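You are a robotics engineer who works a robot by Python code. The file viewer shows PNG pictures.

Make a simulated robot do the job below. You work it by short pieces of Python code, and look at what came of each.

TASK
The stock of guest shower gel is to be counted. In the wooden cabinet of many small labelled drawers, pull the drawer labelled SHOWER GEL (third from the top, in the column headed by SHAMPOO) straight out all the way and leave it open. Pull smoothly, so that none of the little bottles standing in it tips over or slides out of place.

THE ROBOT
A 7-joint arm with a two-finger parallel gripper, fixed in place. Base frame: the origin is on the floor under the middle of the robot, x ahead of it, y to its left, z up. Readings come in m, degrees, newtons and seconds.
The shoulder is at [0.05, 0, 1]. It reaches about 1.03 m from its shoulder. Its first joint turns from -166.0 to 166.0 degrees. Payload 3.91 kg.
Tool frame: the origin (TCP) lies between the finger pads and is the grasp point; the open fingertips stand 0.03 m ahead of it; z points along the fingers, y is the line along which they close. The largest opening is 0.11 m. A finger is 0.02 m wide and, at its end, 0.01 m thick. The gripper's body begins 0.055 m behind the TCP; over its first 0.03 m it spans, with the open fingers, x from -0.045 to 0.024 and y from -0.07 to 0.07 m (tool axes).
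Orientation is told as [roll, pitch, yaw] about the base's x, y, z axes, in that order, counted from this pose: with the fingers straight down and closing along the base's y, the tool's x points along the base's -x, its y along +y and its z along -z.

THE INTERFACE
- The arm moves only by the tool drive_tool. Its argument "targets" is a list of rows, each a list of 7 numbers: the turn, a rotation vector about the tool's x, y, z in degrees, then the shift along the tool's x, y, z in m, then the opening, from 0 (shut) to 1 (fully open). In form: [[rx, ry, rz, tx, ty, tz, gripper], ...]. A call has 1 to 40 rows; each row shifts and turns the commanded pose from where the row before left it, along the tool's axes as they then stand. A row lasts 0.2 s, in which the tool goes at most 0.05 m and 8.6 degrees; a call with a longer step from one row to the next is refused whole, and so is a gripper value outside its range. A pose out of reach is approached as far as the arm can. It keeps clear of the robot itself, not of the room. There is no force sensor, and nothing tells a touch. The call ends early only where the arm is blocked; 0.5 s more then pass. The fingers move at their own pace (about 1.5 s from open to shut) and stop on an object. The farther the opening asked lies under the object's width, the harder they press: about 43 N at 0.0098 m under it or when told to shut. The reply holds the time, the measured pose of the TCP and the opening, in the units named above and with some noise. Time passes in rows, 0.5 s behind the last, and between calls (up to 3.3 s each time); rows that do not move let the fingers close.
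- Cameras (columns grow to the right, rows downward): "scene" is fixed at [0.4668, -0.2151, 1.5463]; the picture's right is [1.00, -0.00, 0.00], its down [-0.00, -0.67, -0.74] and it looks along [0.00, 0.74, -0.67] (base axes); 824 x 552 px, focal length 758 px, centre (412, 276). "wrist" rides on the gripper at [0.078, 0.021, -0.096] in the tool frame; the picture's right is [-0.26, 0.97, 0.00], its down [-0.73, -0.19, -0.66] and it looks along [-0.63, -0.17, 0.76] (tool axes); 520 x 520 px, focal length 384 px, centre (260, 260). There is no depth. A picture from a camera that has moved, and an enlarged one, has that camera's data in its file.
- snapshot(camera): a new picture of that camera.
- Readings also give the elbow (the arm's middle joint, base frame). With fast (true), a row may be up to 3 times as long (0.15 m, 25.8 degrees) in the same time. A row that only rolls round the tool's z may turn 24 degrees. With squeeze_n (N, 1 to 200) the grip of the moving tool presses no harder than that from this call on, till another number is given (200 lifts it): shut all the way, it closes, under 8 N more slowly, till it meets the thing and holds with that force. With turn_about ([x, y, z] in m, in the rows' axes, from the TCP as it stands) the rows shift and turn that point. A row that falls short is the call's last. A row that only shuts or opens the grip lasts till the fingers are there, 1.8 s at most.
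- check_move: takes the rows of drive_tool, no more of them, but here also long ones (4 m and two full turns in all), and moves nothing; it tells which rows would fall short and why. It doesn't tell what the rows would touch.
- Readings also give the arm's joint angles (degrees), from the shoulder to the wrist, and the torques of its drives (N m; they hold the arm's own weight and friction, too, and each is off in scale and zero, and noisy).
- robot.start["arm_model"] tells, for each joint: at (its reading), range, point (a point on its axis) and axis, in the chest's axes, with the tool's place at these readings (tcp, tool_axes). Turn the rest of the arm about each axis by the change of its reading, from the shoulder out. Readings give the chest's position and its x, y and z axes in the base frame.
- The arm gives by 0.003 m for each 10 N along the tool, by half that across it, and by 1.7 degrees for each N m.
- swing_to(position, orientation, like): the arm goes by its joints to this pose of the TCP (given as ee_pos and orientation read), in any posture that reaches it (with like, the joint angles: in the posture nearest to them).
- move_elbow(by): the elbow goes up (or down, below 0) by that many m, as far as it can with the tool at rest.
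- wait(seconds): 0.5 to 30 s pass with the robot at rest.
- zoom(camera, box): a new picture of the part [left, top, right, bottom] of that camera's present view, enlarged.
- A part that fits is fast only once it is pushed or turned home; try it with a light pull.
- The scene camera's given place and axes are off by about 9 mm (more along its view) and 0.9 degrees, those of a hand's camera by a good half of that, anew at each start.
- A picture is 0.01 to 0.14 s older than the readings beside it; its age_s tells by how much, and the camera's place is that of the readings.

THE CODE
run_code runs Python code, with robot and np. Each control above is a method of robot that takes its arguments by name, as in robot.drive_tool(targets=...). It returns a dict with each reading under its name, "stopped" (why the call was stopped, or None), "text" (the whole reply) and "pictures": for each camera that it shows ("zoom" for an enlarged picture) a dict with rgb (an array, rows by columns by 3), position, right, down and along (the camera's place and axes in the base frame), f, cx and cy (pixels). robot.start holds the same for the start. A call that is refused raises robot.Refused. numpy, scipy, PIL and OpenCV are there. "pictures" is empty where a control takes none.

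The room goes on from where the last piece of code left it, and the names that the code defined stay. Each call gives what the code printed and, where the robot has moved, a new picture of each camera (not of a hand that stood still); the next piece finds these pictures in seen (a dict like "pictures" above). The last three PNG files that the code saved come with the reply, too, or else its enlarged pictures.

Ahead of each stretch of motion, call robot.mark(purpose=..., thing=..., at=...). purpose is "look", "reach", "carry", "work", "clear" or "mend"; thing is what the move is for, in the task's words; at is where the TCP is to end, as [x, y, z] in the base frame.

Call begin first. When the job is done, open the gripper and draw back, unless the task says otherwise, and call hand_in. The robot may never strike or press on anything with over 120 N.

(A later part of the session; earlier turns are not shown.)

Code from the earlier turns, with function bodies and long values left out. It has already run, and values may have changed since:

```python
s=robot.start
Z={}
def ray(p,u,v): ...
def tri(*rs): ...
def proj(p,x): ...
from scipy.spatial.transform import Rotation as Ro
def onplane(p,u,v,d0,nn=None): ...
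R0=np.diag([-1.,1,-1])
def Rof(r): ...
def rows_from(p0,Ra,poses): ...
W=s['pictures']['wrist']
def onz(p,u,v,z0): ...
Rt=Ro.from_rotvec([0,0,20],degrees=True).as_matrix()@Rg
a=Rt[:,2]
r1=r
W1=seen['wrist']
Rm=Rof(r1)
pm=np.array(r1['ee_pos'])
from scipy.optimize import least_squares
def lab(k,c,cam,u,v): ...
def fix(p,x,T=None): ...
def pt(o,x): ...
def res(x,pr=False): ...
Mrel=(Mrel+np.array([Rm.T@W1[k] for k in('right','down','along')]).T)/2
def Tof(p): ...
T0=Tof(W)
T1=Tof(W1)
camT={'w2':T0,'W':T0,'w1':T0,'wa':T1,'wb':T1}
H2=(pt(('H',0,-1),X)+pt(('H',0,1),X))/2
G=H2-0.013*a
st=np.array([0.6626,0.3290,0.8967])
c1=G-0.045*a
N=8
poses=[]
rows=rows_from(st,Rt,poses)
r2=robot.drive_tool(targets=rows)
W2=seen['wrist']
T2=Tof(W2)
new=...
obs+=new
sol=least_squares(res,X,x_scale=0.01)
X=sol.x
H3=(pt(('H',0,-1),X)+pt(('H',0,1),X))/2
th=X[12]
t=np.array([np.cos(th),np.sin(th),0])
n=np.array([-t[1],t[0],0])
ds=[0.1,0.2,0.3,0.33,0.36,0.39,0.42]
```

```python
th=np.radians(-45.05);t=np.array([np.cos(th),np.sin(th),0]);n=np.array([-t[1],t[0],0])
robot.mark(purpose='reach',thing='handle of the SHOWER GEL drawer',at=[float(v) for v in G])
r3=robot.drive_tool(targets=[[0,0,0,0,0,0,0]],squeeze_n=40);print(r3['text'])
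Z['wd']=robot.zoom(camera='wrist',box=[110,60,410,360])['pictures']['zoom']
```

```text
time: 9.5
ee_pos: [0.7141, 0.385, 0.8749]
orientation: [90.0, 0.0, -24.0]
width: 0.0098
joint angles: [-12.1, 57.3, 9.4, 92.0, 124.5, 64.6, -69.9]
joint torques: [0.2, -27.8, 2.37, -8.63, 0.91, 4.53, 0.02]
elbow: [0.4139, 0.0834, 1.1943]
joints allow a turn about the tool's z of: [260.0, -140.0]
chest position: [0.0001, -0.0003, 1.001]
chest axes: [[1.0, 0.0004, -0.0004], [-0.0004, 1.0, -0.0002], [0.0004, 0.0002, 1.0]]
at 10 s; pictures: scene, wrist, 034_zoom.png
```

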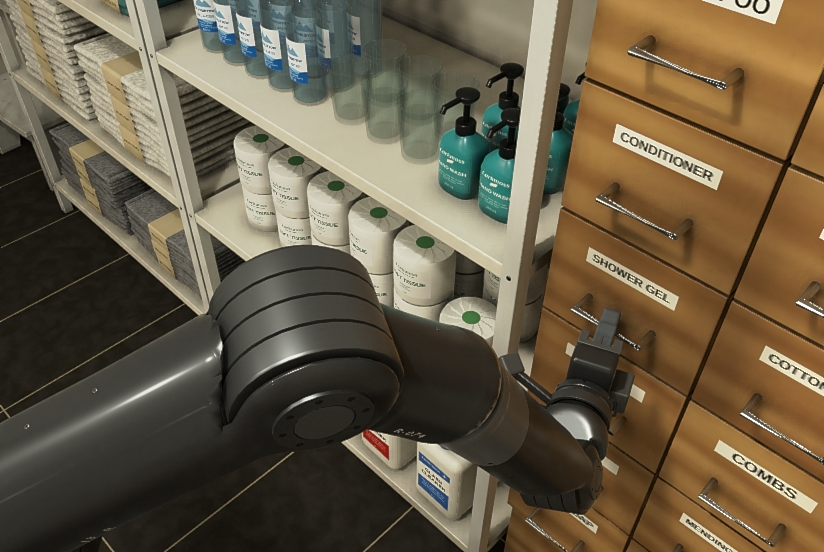

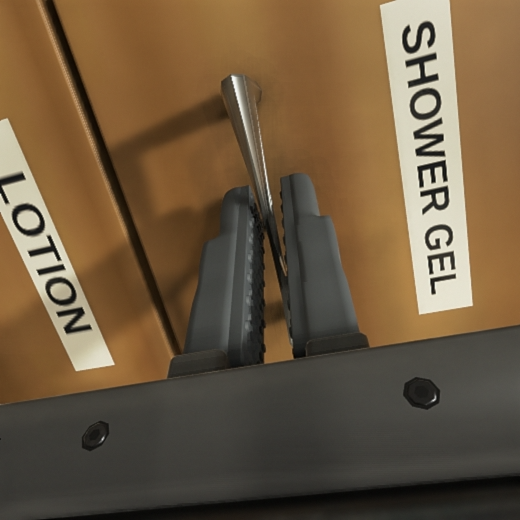

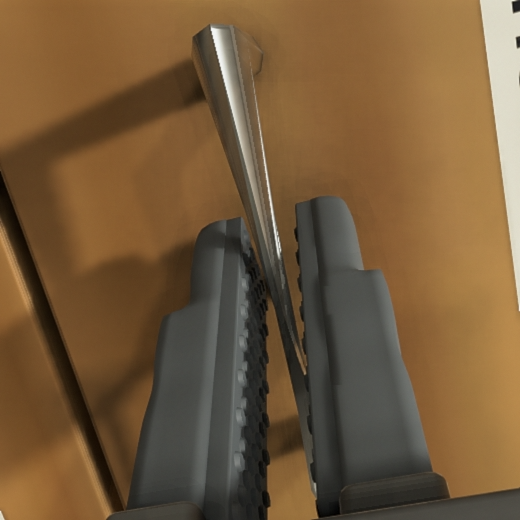

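```python
M=s['arm_model']
def fk(q):
    pts=[np.array(p,float) for p in M['point']];ax=[np.array(v,float)/np.linalg.norm(v) for v in M['axis']];tcp=np.array(M['tcp'],float)
    for i in range(7):
        Rr=Ro.from_rotvec(ax[i]*np.radians(q[i]-M['at'][i])).as_matrix()
        for j in range(i+1,7): pts[j]=pts[i]+Rr@(pts[j]-pts[i]);ax[j]=Rr@ax[j]
        tcp=pts[i]+Rr@(tcp-pts[i])
    return pts,ax,tcp
def Jv(q):
    pts,ax,tcp=fk(q);b=tcp+0.014*a
    return np.array([np.cross(ax[i],b-pts[i]) for i in range(7)])
def gbasis(q):
    pts,ax,tcp=fk(q)
    ms=[(1,pts[3]),(3,pts[5]),(6,tcp)]  # lumped masses
    return np.array([[np.cross(ax[i],p-pts[i])[2]*9.81 if i<=k+(1 if k<6 else 0) else 0 for k,p in ms] for i in range(7)])
free=[s,r1,r2]
Ag=np.vstack([gbasis(r['joint angles']) for r in free]);bg=np.concatenate([r['joint torques'] for r in free])
mg=np.linalg.lstsq(Ag,bg,rcond=None)[0];print(mg,(Ag@mg-bg).reshape(3,7))
def force(r):
    q=r['joint angles'];d=np.array(r['joint torques'])-gbasis(q)@mg
    F=np.linalg.lstsq(Jv(q),d,rcond=None)[0]
    return np.array([F@n,F@t,F[2]])  # force by the hand on the handle: in, right, up
for r in free+[r3]:print(force(r),fk(r['joint angles'])[2]+[0,0,1])
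```

```text
[2.6105 1.5422 0.3462] [[ 0.1997 -0.6652  1.466   0.6413 -0.1803  0.2297  0.07  ]
 [ 0.3081  0.2892  1.4092  0.2936 -0.278  -0.6211 -0.06  ]
 [ 0.568   0.0361  1.3049  0.1167 -0.2113 -0.6769  0.02  ]]
[ 2.6149 -0.4278 -0.549 ] [0.1775 0.5274 1.1051]
[-0.1512  0.7102  0.2786] [0.6636 0.3287 0.8976]
[-0.2136  0.2241 -0.0095] [0.7157 0.3859 0.8765]
[-1.9604  0.4461  9.7525] [0.7148 0.3855 0.875 ]
at 10 s; pictures: none, as the robot has not moved
```

```python
cp=G.copy();pulled=0.0;log=[]
def prof(D,v,up=6,dn=5):
    w_up=[(1-np.cos(np.pi*(i+1)/(up+1)))/2 for i in range(up)];w_dn=[(1+np.cos(np.pi*(i+1)/(dn+1)))/2 for i in range(dn)]
    m=max(0,int(np.ceil(D/v-sum(w_up)-sum(w_dn))))
    w=np.array(w_up+[1]*m+w_dn);return w/w.sum()*D
def pull(D,v=0.01,up=6,dn=5,corr=np.zeros(3),at=None):
    global cp,pulled
    st=prof(D,v,up,dn);rows=[];k=min(4,len(st))
    for i,d in enumerate(st):
        dv=-n*d+(corr/k if i<k else 0)
        rows.append([0,0,0,*map(float,Rt.T@dv),0])
    end=cp-n*D+corr
    robot.mark(purpose='work',thing='SHOWER GEL drawer',at=[float(x) for x in end])
    r=robot.drive_tool(targets=rows);cp=end;pulled+=D
    e=np.array(r['ee_pos'])-cp
    print(r['text']);print('stopped',r['stopped'],'pulled',pulled,'err n,t,z',np.array([e@n,e@t,e[2]]),'F',force(r));log.append(r)
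    return r
r4=pull(0.17,corr=np.array([0,0,-0.0014]))
```

```text
time: 14.4
ee_pos: [0.5952, 0.2659, 0.8751]
orientation: [89.9, 0.0, -24.0]
width: 0.0098
joint angles: [-3.7, 47.7, 7.0, 119.0, 121.0, 78.4, -81.2]
joint torques: [-0.26, -24.12, 1.59, -5.11, 0.43, 6.16, -0.07]
elbow: [0.3864, 0.0257, 1.2522]
joints allow a turn about the tool's z of: [350.0, -130.0]
chest position: [0.0002, -0.0003, 1.001]
chest axes: [[1.0, 0.0004, -0.0005], [-0.0004, 1.0, -0.0002], [0.0005, 0.0002, 1.0]]
stopped None pulled 0.17 err n,t,z [0.0008 0.0014 0.0012] F [-4.6537 -0.178  13.5666]
at 14 s; pictures: scene, wrist
```

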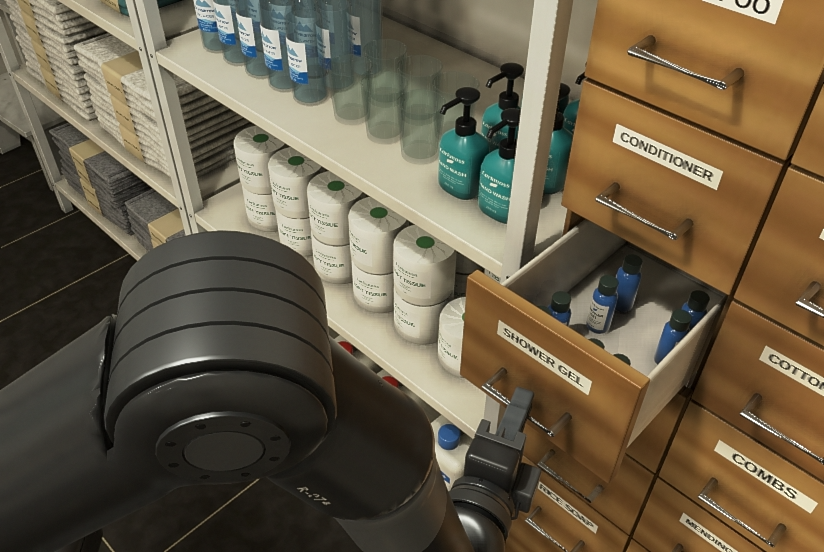

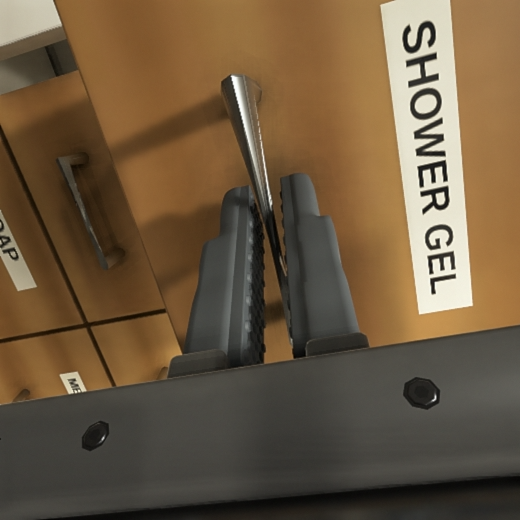

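```python
Z['in1']=robot.zoom(camera='scene',box=[520,200,760,380])['pictures']['zoom']
Z['in1b']=robot.zoom(camera='scene',box=[590,230,740,330])['pictures']['zoom']
Z['in1c']=robot.zoom(camera='scene',box=[570,300,780,480])['pictures']['zoom']
```

```text
at 14 s; pictures: 038_zoom.png, 039_zoom.png, 040_zoom.png
```

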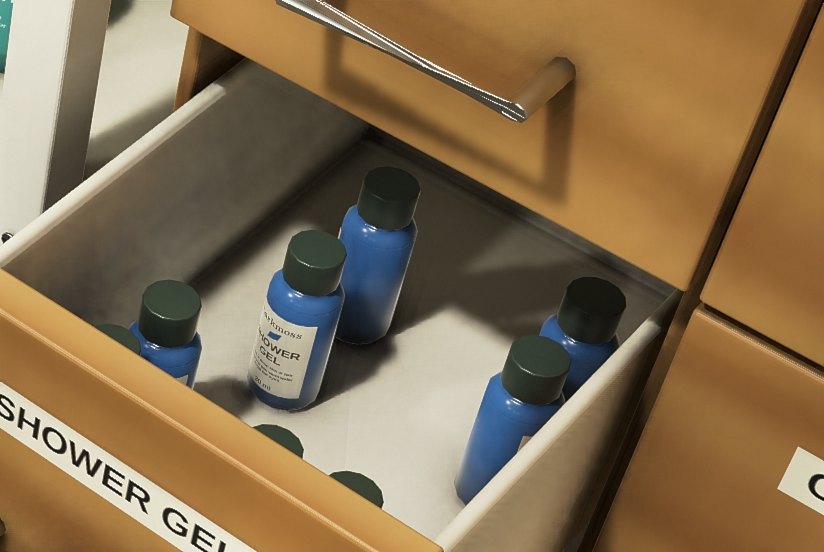

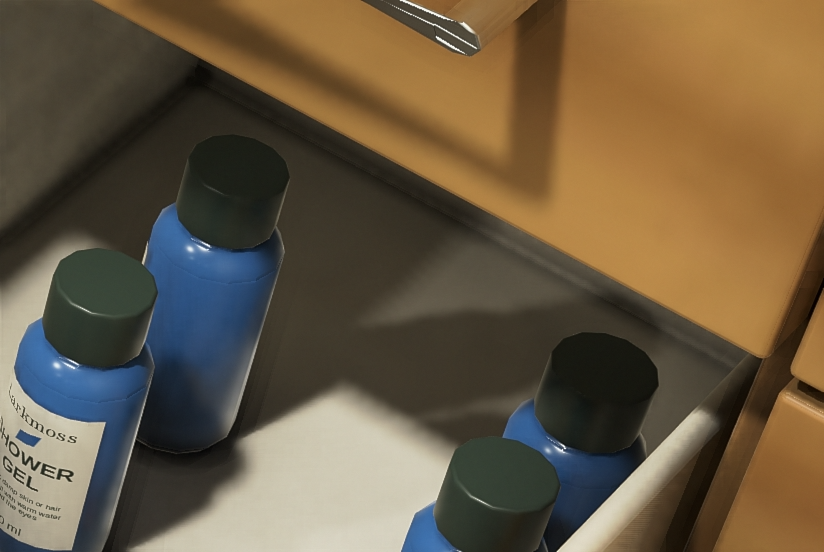

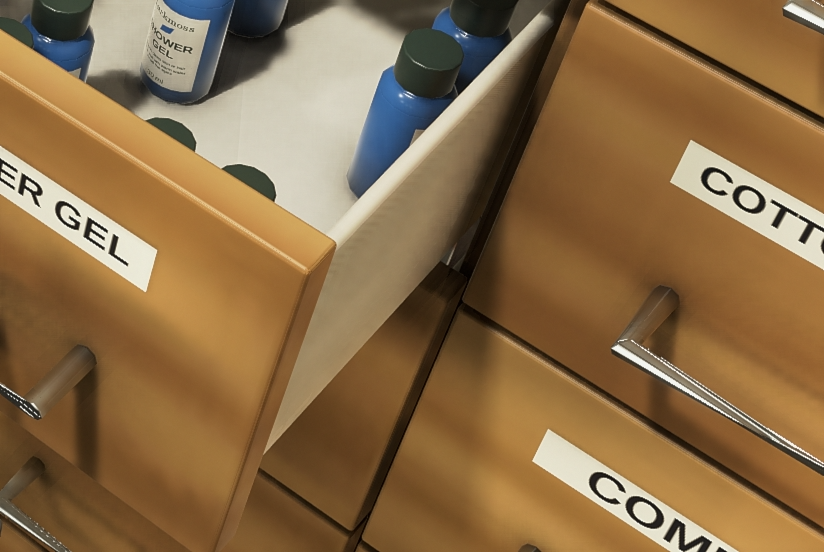

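```python
C=fix(Z['in1'],X);dF=X[13]-0.001
def nt(q):return np.array([q@n-dF+pulled,q@t,q[2]])
q=onplane(C,8,270,dF-pulled+0.018,n);print('left wall top front',nt(q));tl=q@t
q2=onplane(C,442,543,dF-pulled+0.018,n);print('right wall top front',nt(q2))
for uv in [(372,135),(190,285),(250,62)]: print(uv,nt(onplane(C,*uv,tl,t)))
zf=onplane(C,372,135,tl,t)[2]
print(nt(onz(C,640,293,zf)))
for uv in [(283,385),(358,322)]:print('base',nt(onz(C,*uv,zf)))
caps1=[(391,184),(316,248),(171,299),(595,296),(539,355)]
for uv in caps1:print('cap',nt(onz(C,*uv,zf+0.085)))
```

```text
left wall top front [0.018  0.1624 0.9807]
right wall top front [0.018  0.3335 0.9807]
(372, 135) [0.2832 0.1624 0.8813]
(190, 285) [0.1491 0.1624 0.8831]
(250, 62) [0.1591 0.1624 0.9923]
[0.2757 0.2933 0.8813]
base [0.1307 0.2199 0.8813]
base [0.1808 0.2215 0.8813]
cap [0.1664 0.2251 0.9663]
cap [0.1175 0.2249 0.9663]
cap [0.0596 0.2036 0.9663]
cap [0.1661 0.3082 0.9663]
cap [0.1264 0.309  0.9663]
at 14 s; pictures: none, as the robot has not moved
```

```python
def lag(r): return float((np.array(r['ee_pos'])-cp)@n)
def atstop(r): return r['stopped'] is not None or lag(r)>0.0035 or force(r)[0]<-16 or r['width']<0.007
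r=pull(0.05,v=0.009,up=3,dn=3,corr=np.array([0,0,-0.001]))
while not atstop(r) and pulled<0.33:
    r=pull(0.02,v=0.007,up=2,dn=2)
Z['in2']=robot.zoom(camera='scene',box=[430,200,760,480])['pictures']['zoom']
```

```text
time: 16.4
ee_pos: [0.5604, 0.2321, 0.8754]
orientation: [90.0, -0.1, -24.0]
width: 0.0098
joint angles: [-1.8, 45.9, 4.5, 125.4, 118.5, 83.0, -84.0]
joint torques: [-0.83, -21.08, 1.25, -3.45, 0.08, 4.94, -0.03]
elbow: [0.3788, 0.0147, 1.266]
joints allow a turn about the tool's z of: [270.0, -110.0]
chest position: [0.0001, -0.0004, 1.001]
chest axes: [[1.0, 0.0004, -0.0004], [-0.0004, 1.0, -0.0001], [0.0004, 0.0001, 1.0]]
stopped None pulled 0.22000000000000003 err n,t,z [0.0023 0.0007 0.0025] F [-3.1132 -0.8768 10.2512]
time: 17.7
ee_pos: [0.5445, 0.2163, 0.8745]
orientation: [90.0, -0.1, -24.0]
width: 0.0098
joint angles: [-0.6, 45.3, 3.8, 128.0, 117.0, 84.6, -85.3]
joint torques: [-0.1, -20.11, 0.39, -2.85, 0.09, 4.58, 0.04]
elbow: [0.3737, 0.0062, 1.2667]
joints allow a turn about the tool's z of: [270.0, -90.0]
chest position: [-0.0, -0.0004, 1.001]
chest axes: [[1.0, 0.0004, -0.0003], [-0.0004, 1.0, -0.0001], [0.0003, 0.0001, 1.0]]
stopped None pulled 0.24000000000000002 err n,t,z [-0.0001  0.0007  0.0016] F [-3.9322  0.1784  9.3752]
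time: 19.0
ee_pos: [0.5311, 0.2024, 0.875]
orientation: [90.0, -0.1, -24.0]
width: 0.0098
joint angles: [0.6, 44.9, 3.0, 130.3, 115.4, 86.0, -86.5]
joint torques: [-0.09, -19.07, 0.87, -1.85, -0.23, 4.8, -0.12]
elbow: [0.3724, -0.0001, 1.269]
joints allow a turn about the tool's z of: [270.0, -90.0]
chest position: [0.0001, -0.0004, 1.001]
chest axes: [[1.0, 0.0004, -0.0004], [-0.0004, 1.0, -0.0001], [0.0004, 0.0001, 1.0]]
stopped None pulled 0.26 err n,t,z [0.0006 0.0011 0.0021] F [-4.9088 -0.8516  9.1938]
time: 20.2
ee_pos: [0.5262, 0.1986, 0.875]
orientation: [90.1, -0.1, -24.4]
width: 0.0097
joint angles: [1.1, 44.7, 2.8, 131.3, 115.2, 86.7, -87.3]
joint torques: [4.05, -18.59, -3.32, 5.24, -2.42, 6.08, -0.1]
elbow: [0.3724, -0.0036, 1.2701]
joints allow a turn about the tool's z of: [270.0, -90.0]
chest position: [0.0013, 0.0003, 0.9999]
chest axes: [[1.0, 0.0004, -0.001], [-0.0004, 1.0, -0.0007], [0.001, 0.0007, 1.0]]
stopped None pulled 0.28 err n,t,z [0.0144 0.0003 0.0021] F [-30.5745  -2.0682  13.5777]
at 20 s; pictures: scene, wrist, 045_zoom.png
```

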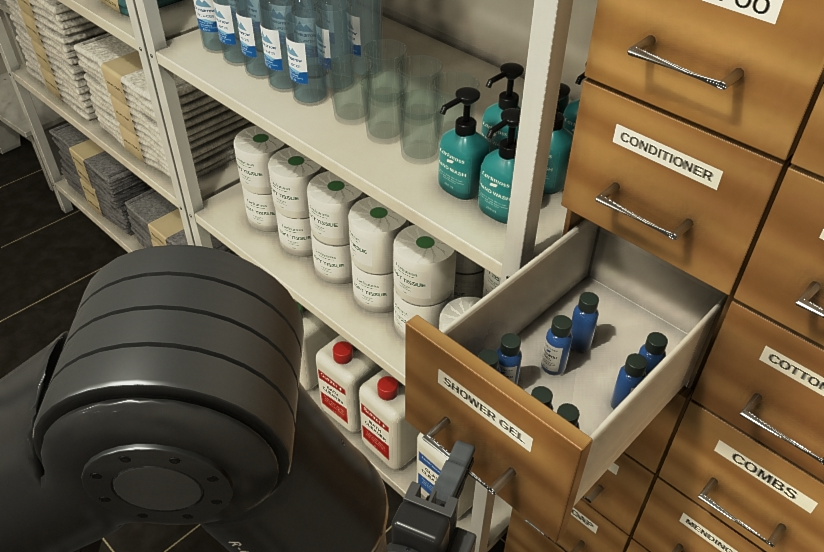

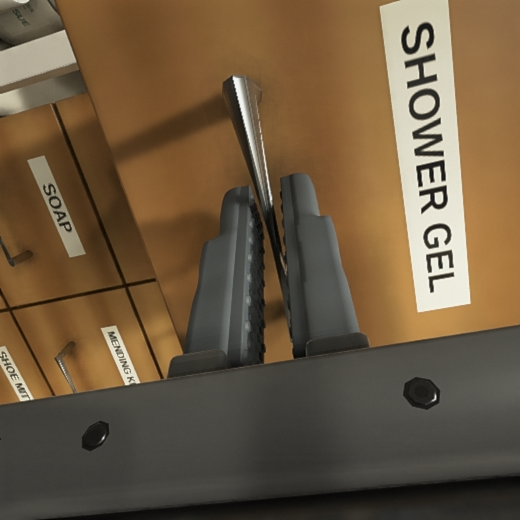

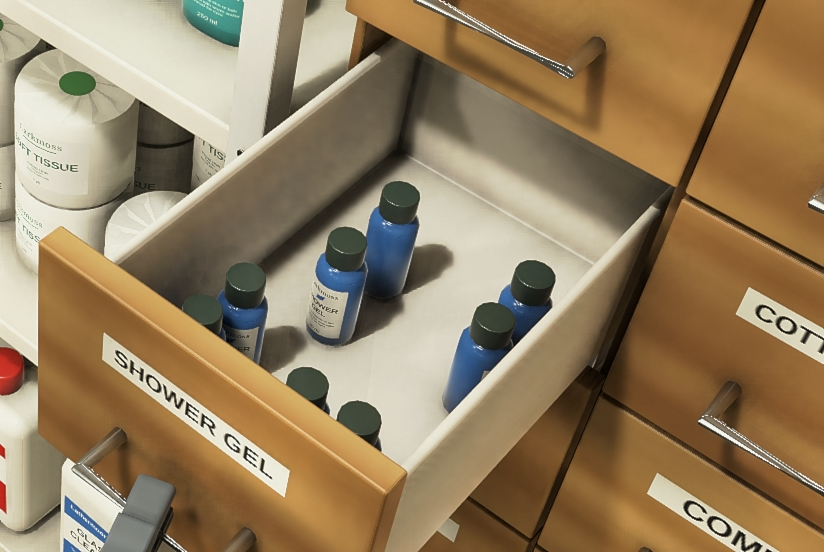

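```python
out=float((np.array(r3['ee_pos'])-np.array(r['ee_pos']))@n);print('out',out)
C1=fix(Z['in1'],X);C2=fix(Z['in2'],X)
caps2=[(400,194),(346,239),(245,275),(534,273),(493,316)]
zc=0.822+0.09
for u1,u2 in zip(caps1,caps2):
    q1=onz(C1,*u1,zc);q2=onz(C2,*u2,zc);print(np.array([q1@n+0.169,q1@t]),np.array([q2@n+out,q2@t]))
print('back corner',(onz(C2,400,152,0.822)@n)-dF+out,(onz(C1,372,135,0.822)@n)-dF+0.169)
rel=cp+0.012*n+np.array([0,0,0.001])
for dv in [-0.08*a,-0.10*a,-0.07*a-0.03*n]:
    print(robot.check_move(targets=rows_from(cp,Rt,[(rel,Rt,0),(rel+dv,Rt,0.5)]))['text'])
```

```text
out 0.2646708930197342
[1.0496 0.2   ] [1.0499 0.2001]
[0.9961 0.1997] [0.997  0.1993]
[0.9326 0.1763] [0.9341 0.1756]
[1.0494 0.2909] [1.0505 0.2904]
[1.0058 0.2918] [1.0066 0.2913]
back corner 0.34828906036149637 0.3505725173124099
every row is in reach
every row is in reach
every row is in reach
at 20 s; pictures: scene, wrist
```

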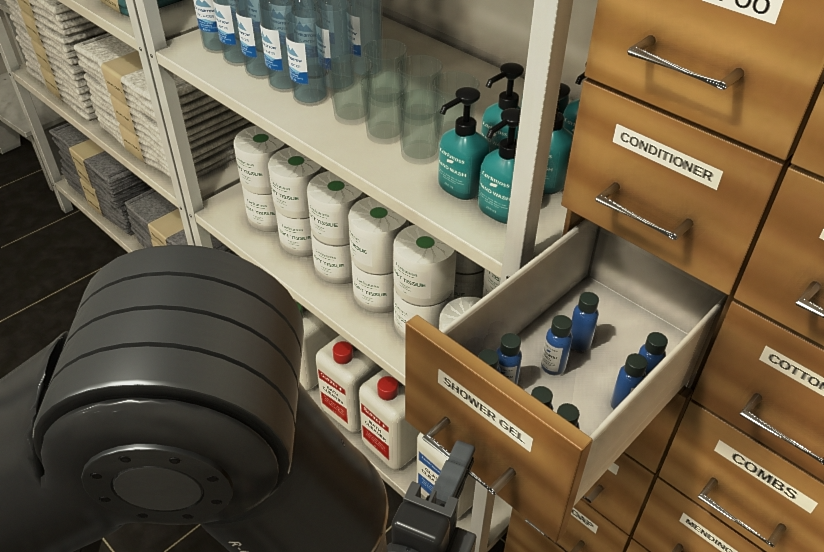

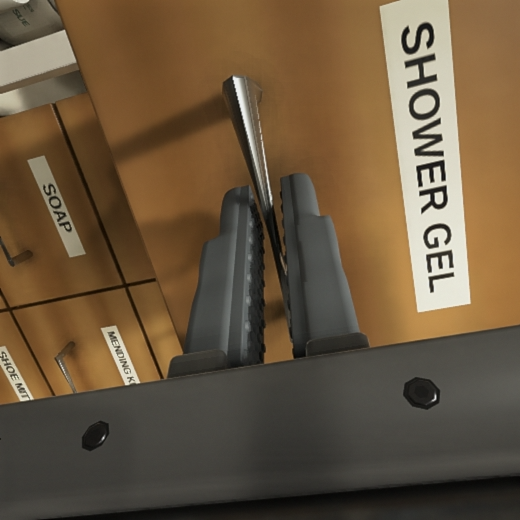

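```python
rel=cp+0.011*n+np.array([0,0,0.0005])
end=rel-0.10*a
poses=[(cp+(rel-cp)*u,Rt,0) for u in (0.3,0.75,1.0)]
poses+=[(rel,Rt,0.4)]
N=9
for i in range(1,N+1):
    u=(1-np.cos(np.pi*i/N))/2
    poses.append((rel+(end-rel)*u,Rt,0.4+0.6*i/N))
rows=rows_from(cp,Rt,poses)
rows[3][:6]=[0]*6
robot.mark(purpose='clear',thing='handle of the SHOWER GEL drawer',at=[float(x) for x in end])
r5=robot.drive_tool(targets=rows);print(r5['text'],force(r5));cp=end
Z['in3']=robot.zoom(camera='scene',box=[430,200,760,480])['pictures']['zoom']
```

```text
time: 24.4
ee_pos: [0.4836, 0.105, 0.8732]
orientation: [90.0, -0.3, -24.1]
width: 0.1099
joint angles: [9.5, 44.3, -4.0, 136.1, 101.8, 92.8, -89.9]
joint torques: [-0.07, -15.09, -1.24, -1.45, 0.21, 1.53, -0.05]
elbow: [0.3669, -0.0551, 1.274]
joints allow a turn about the tool's z of: [260.0, -80.0]
chest position: [0.0002, -0.0004, 0.9992]
chest axes: [[1.0, 0.0004, -0.0001], [-0.0004, 1.0, 0.0], [0.0001, 0.0, 1.0]] [-0.3626  1.4996  0.2683]
at 24 s; pictures: scene, wrist, 052_zoom.png
```

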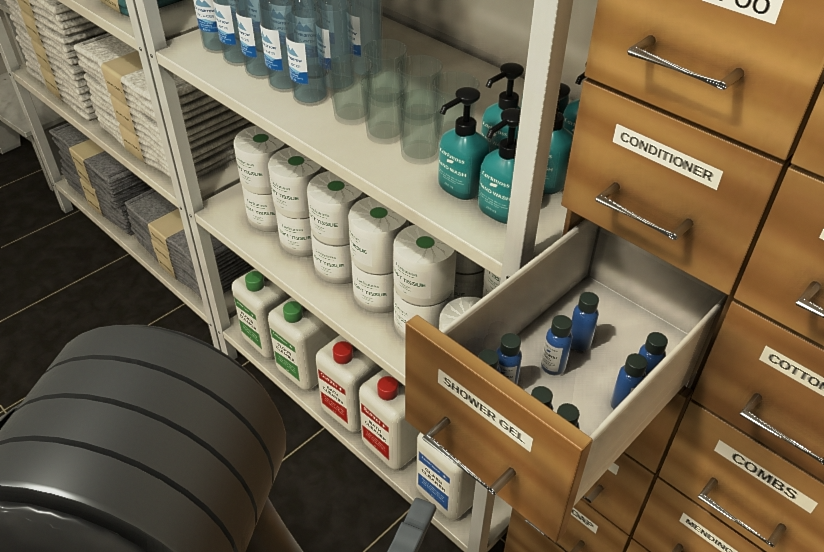

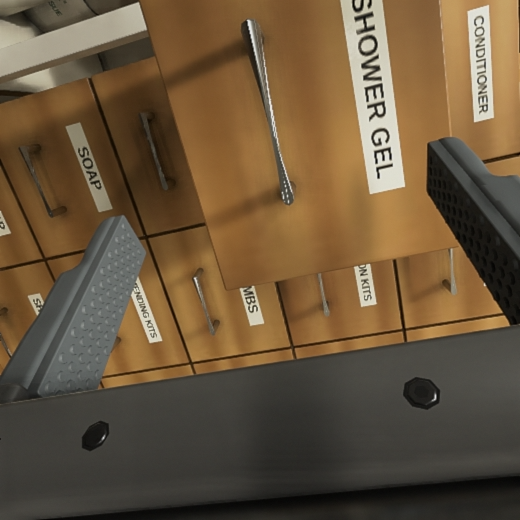

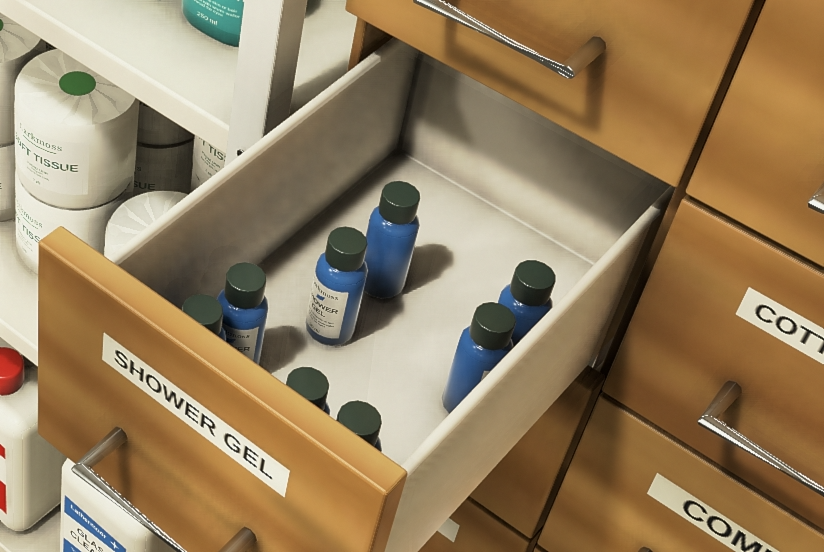

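Request:
hand_in()

```text
Handed in.
```

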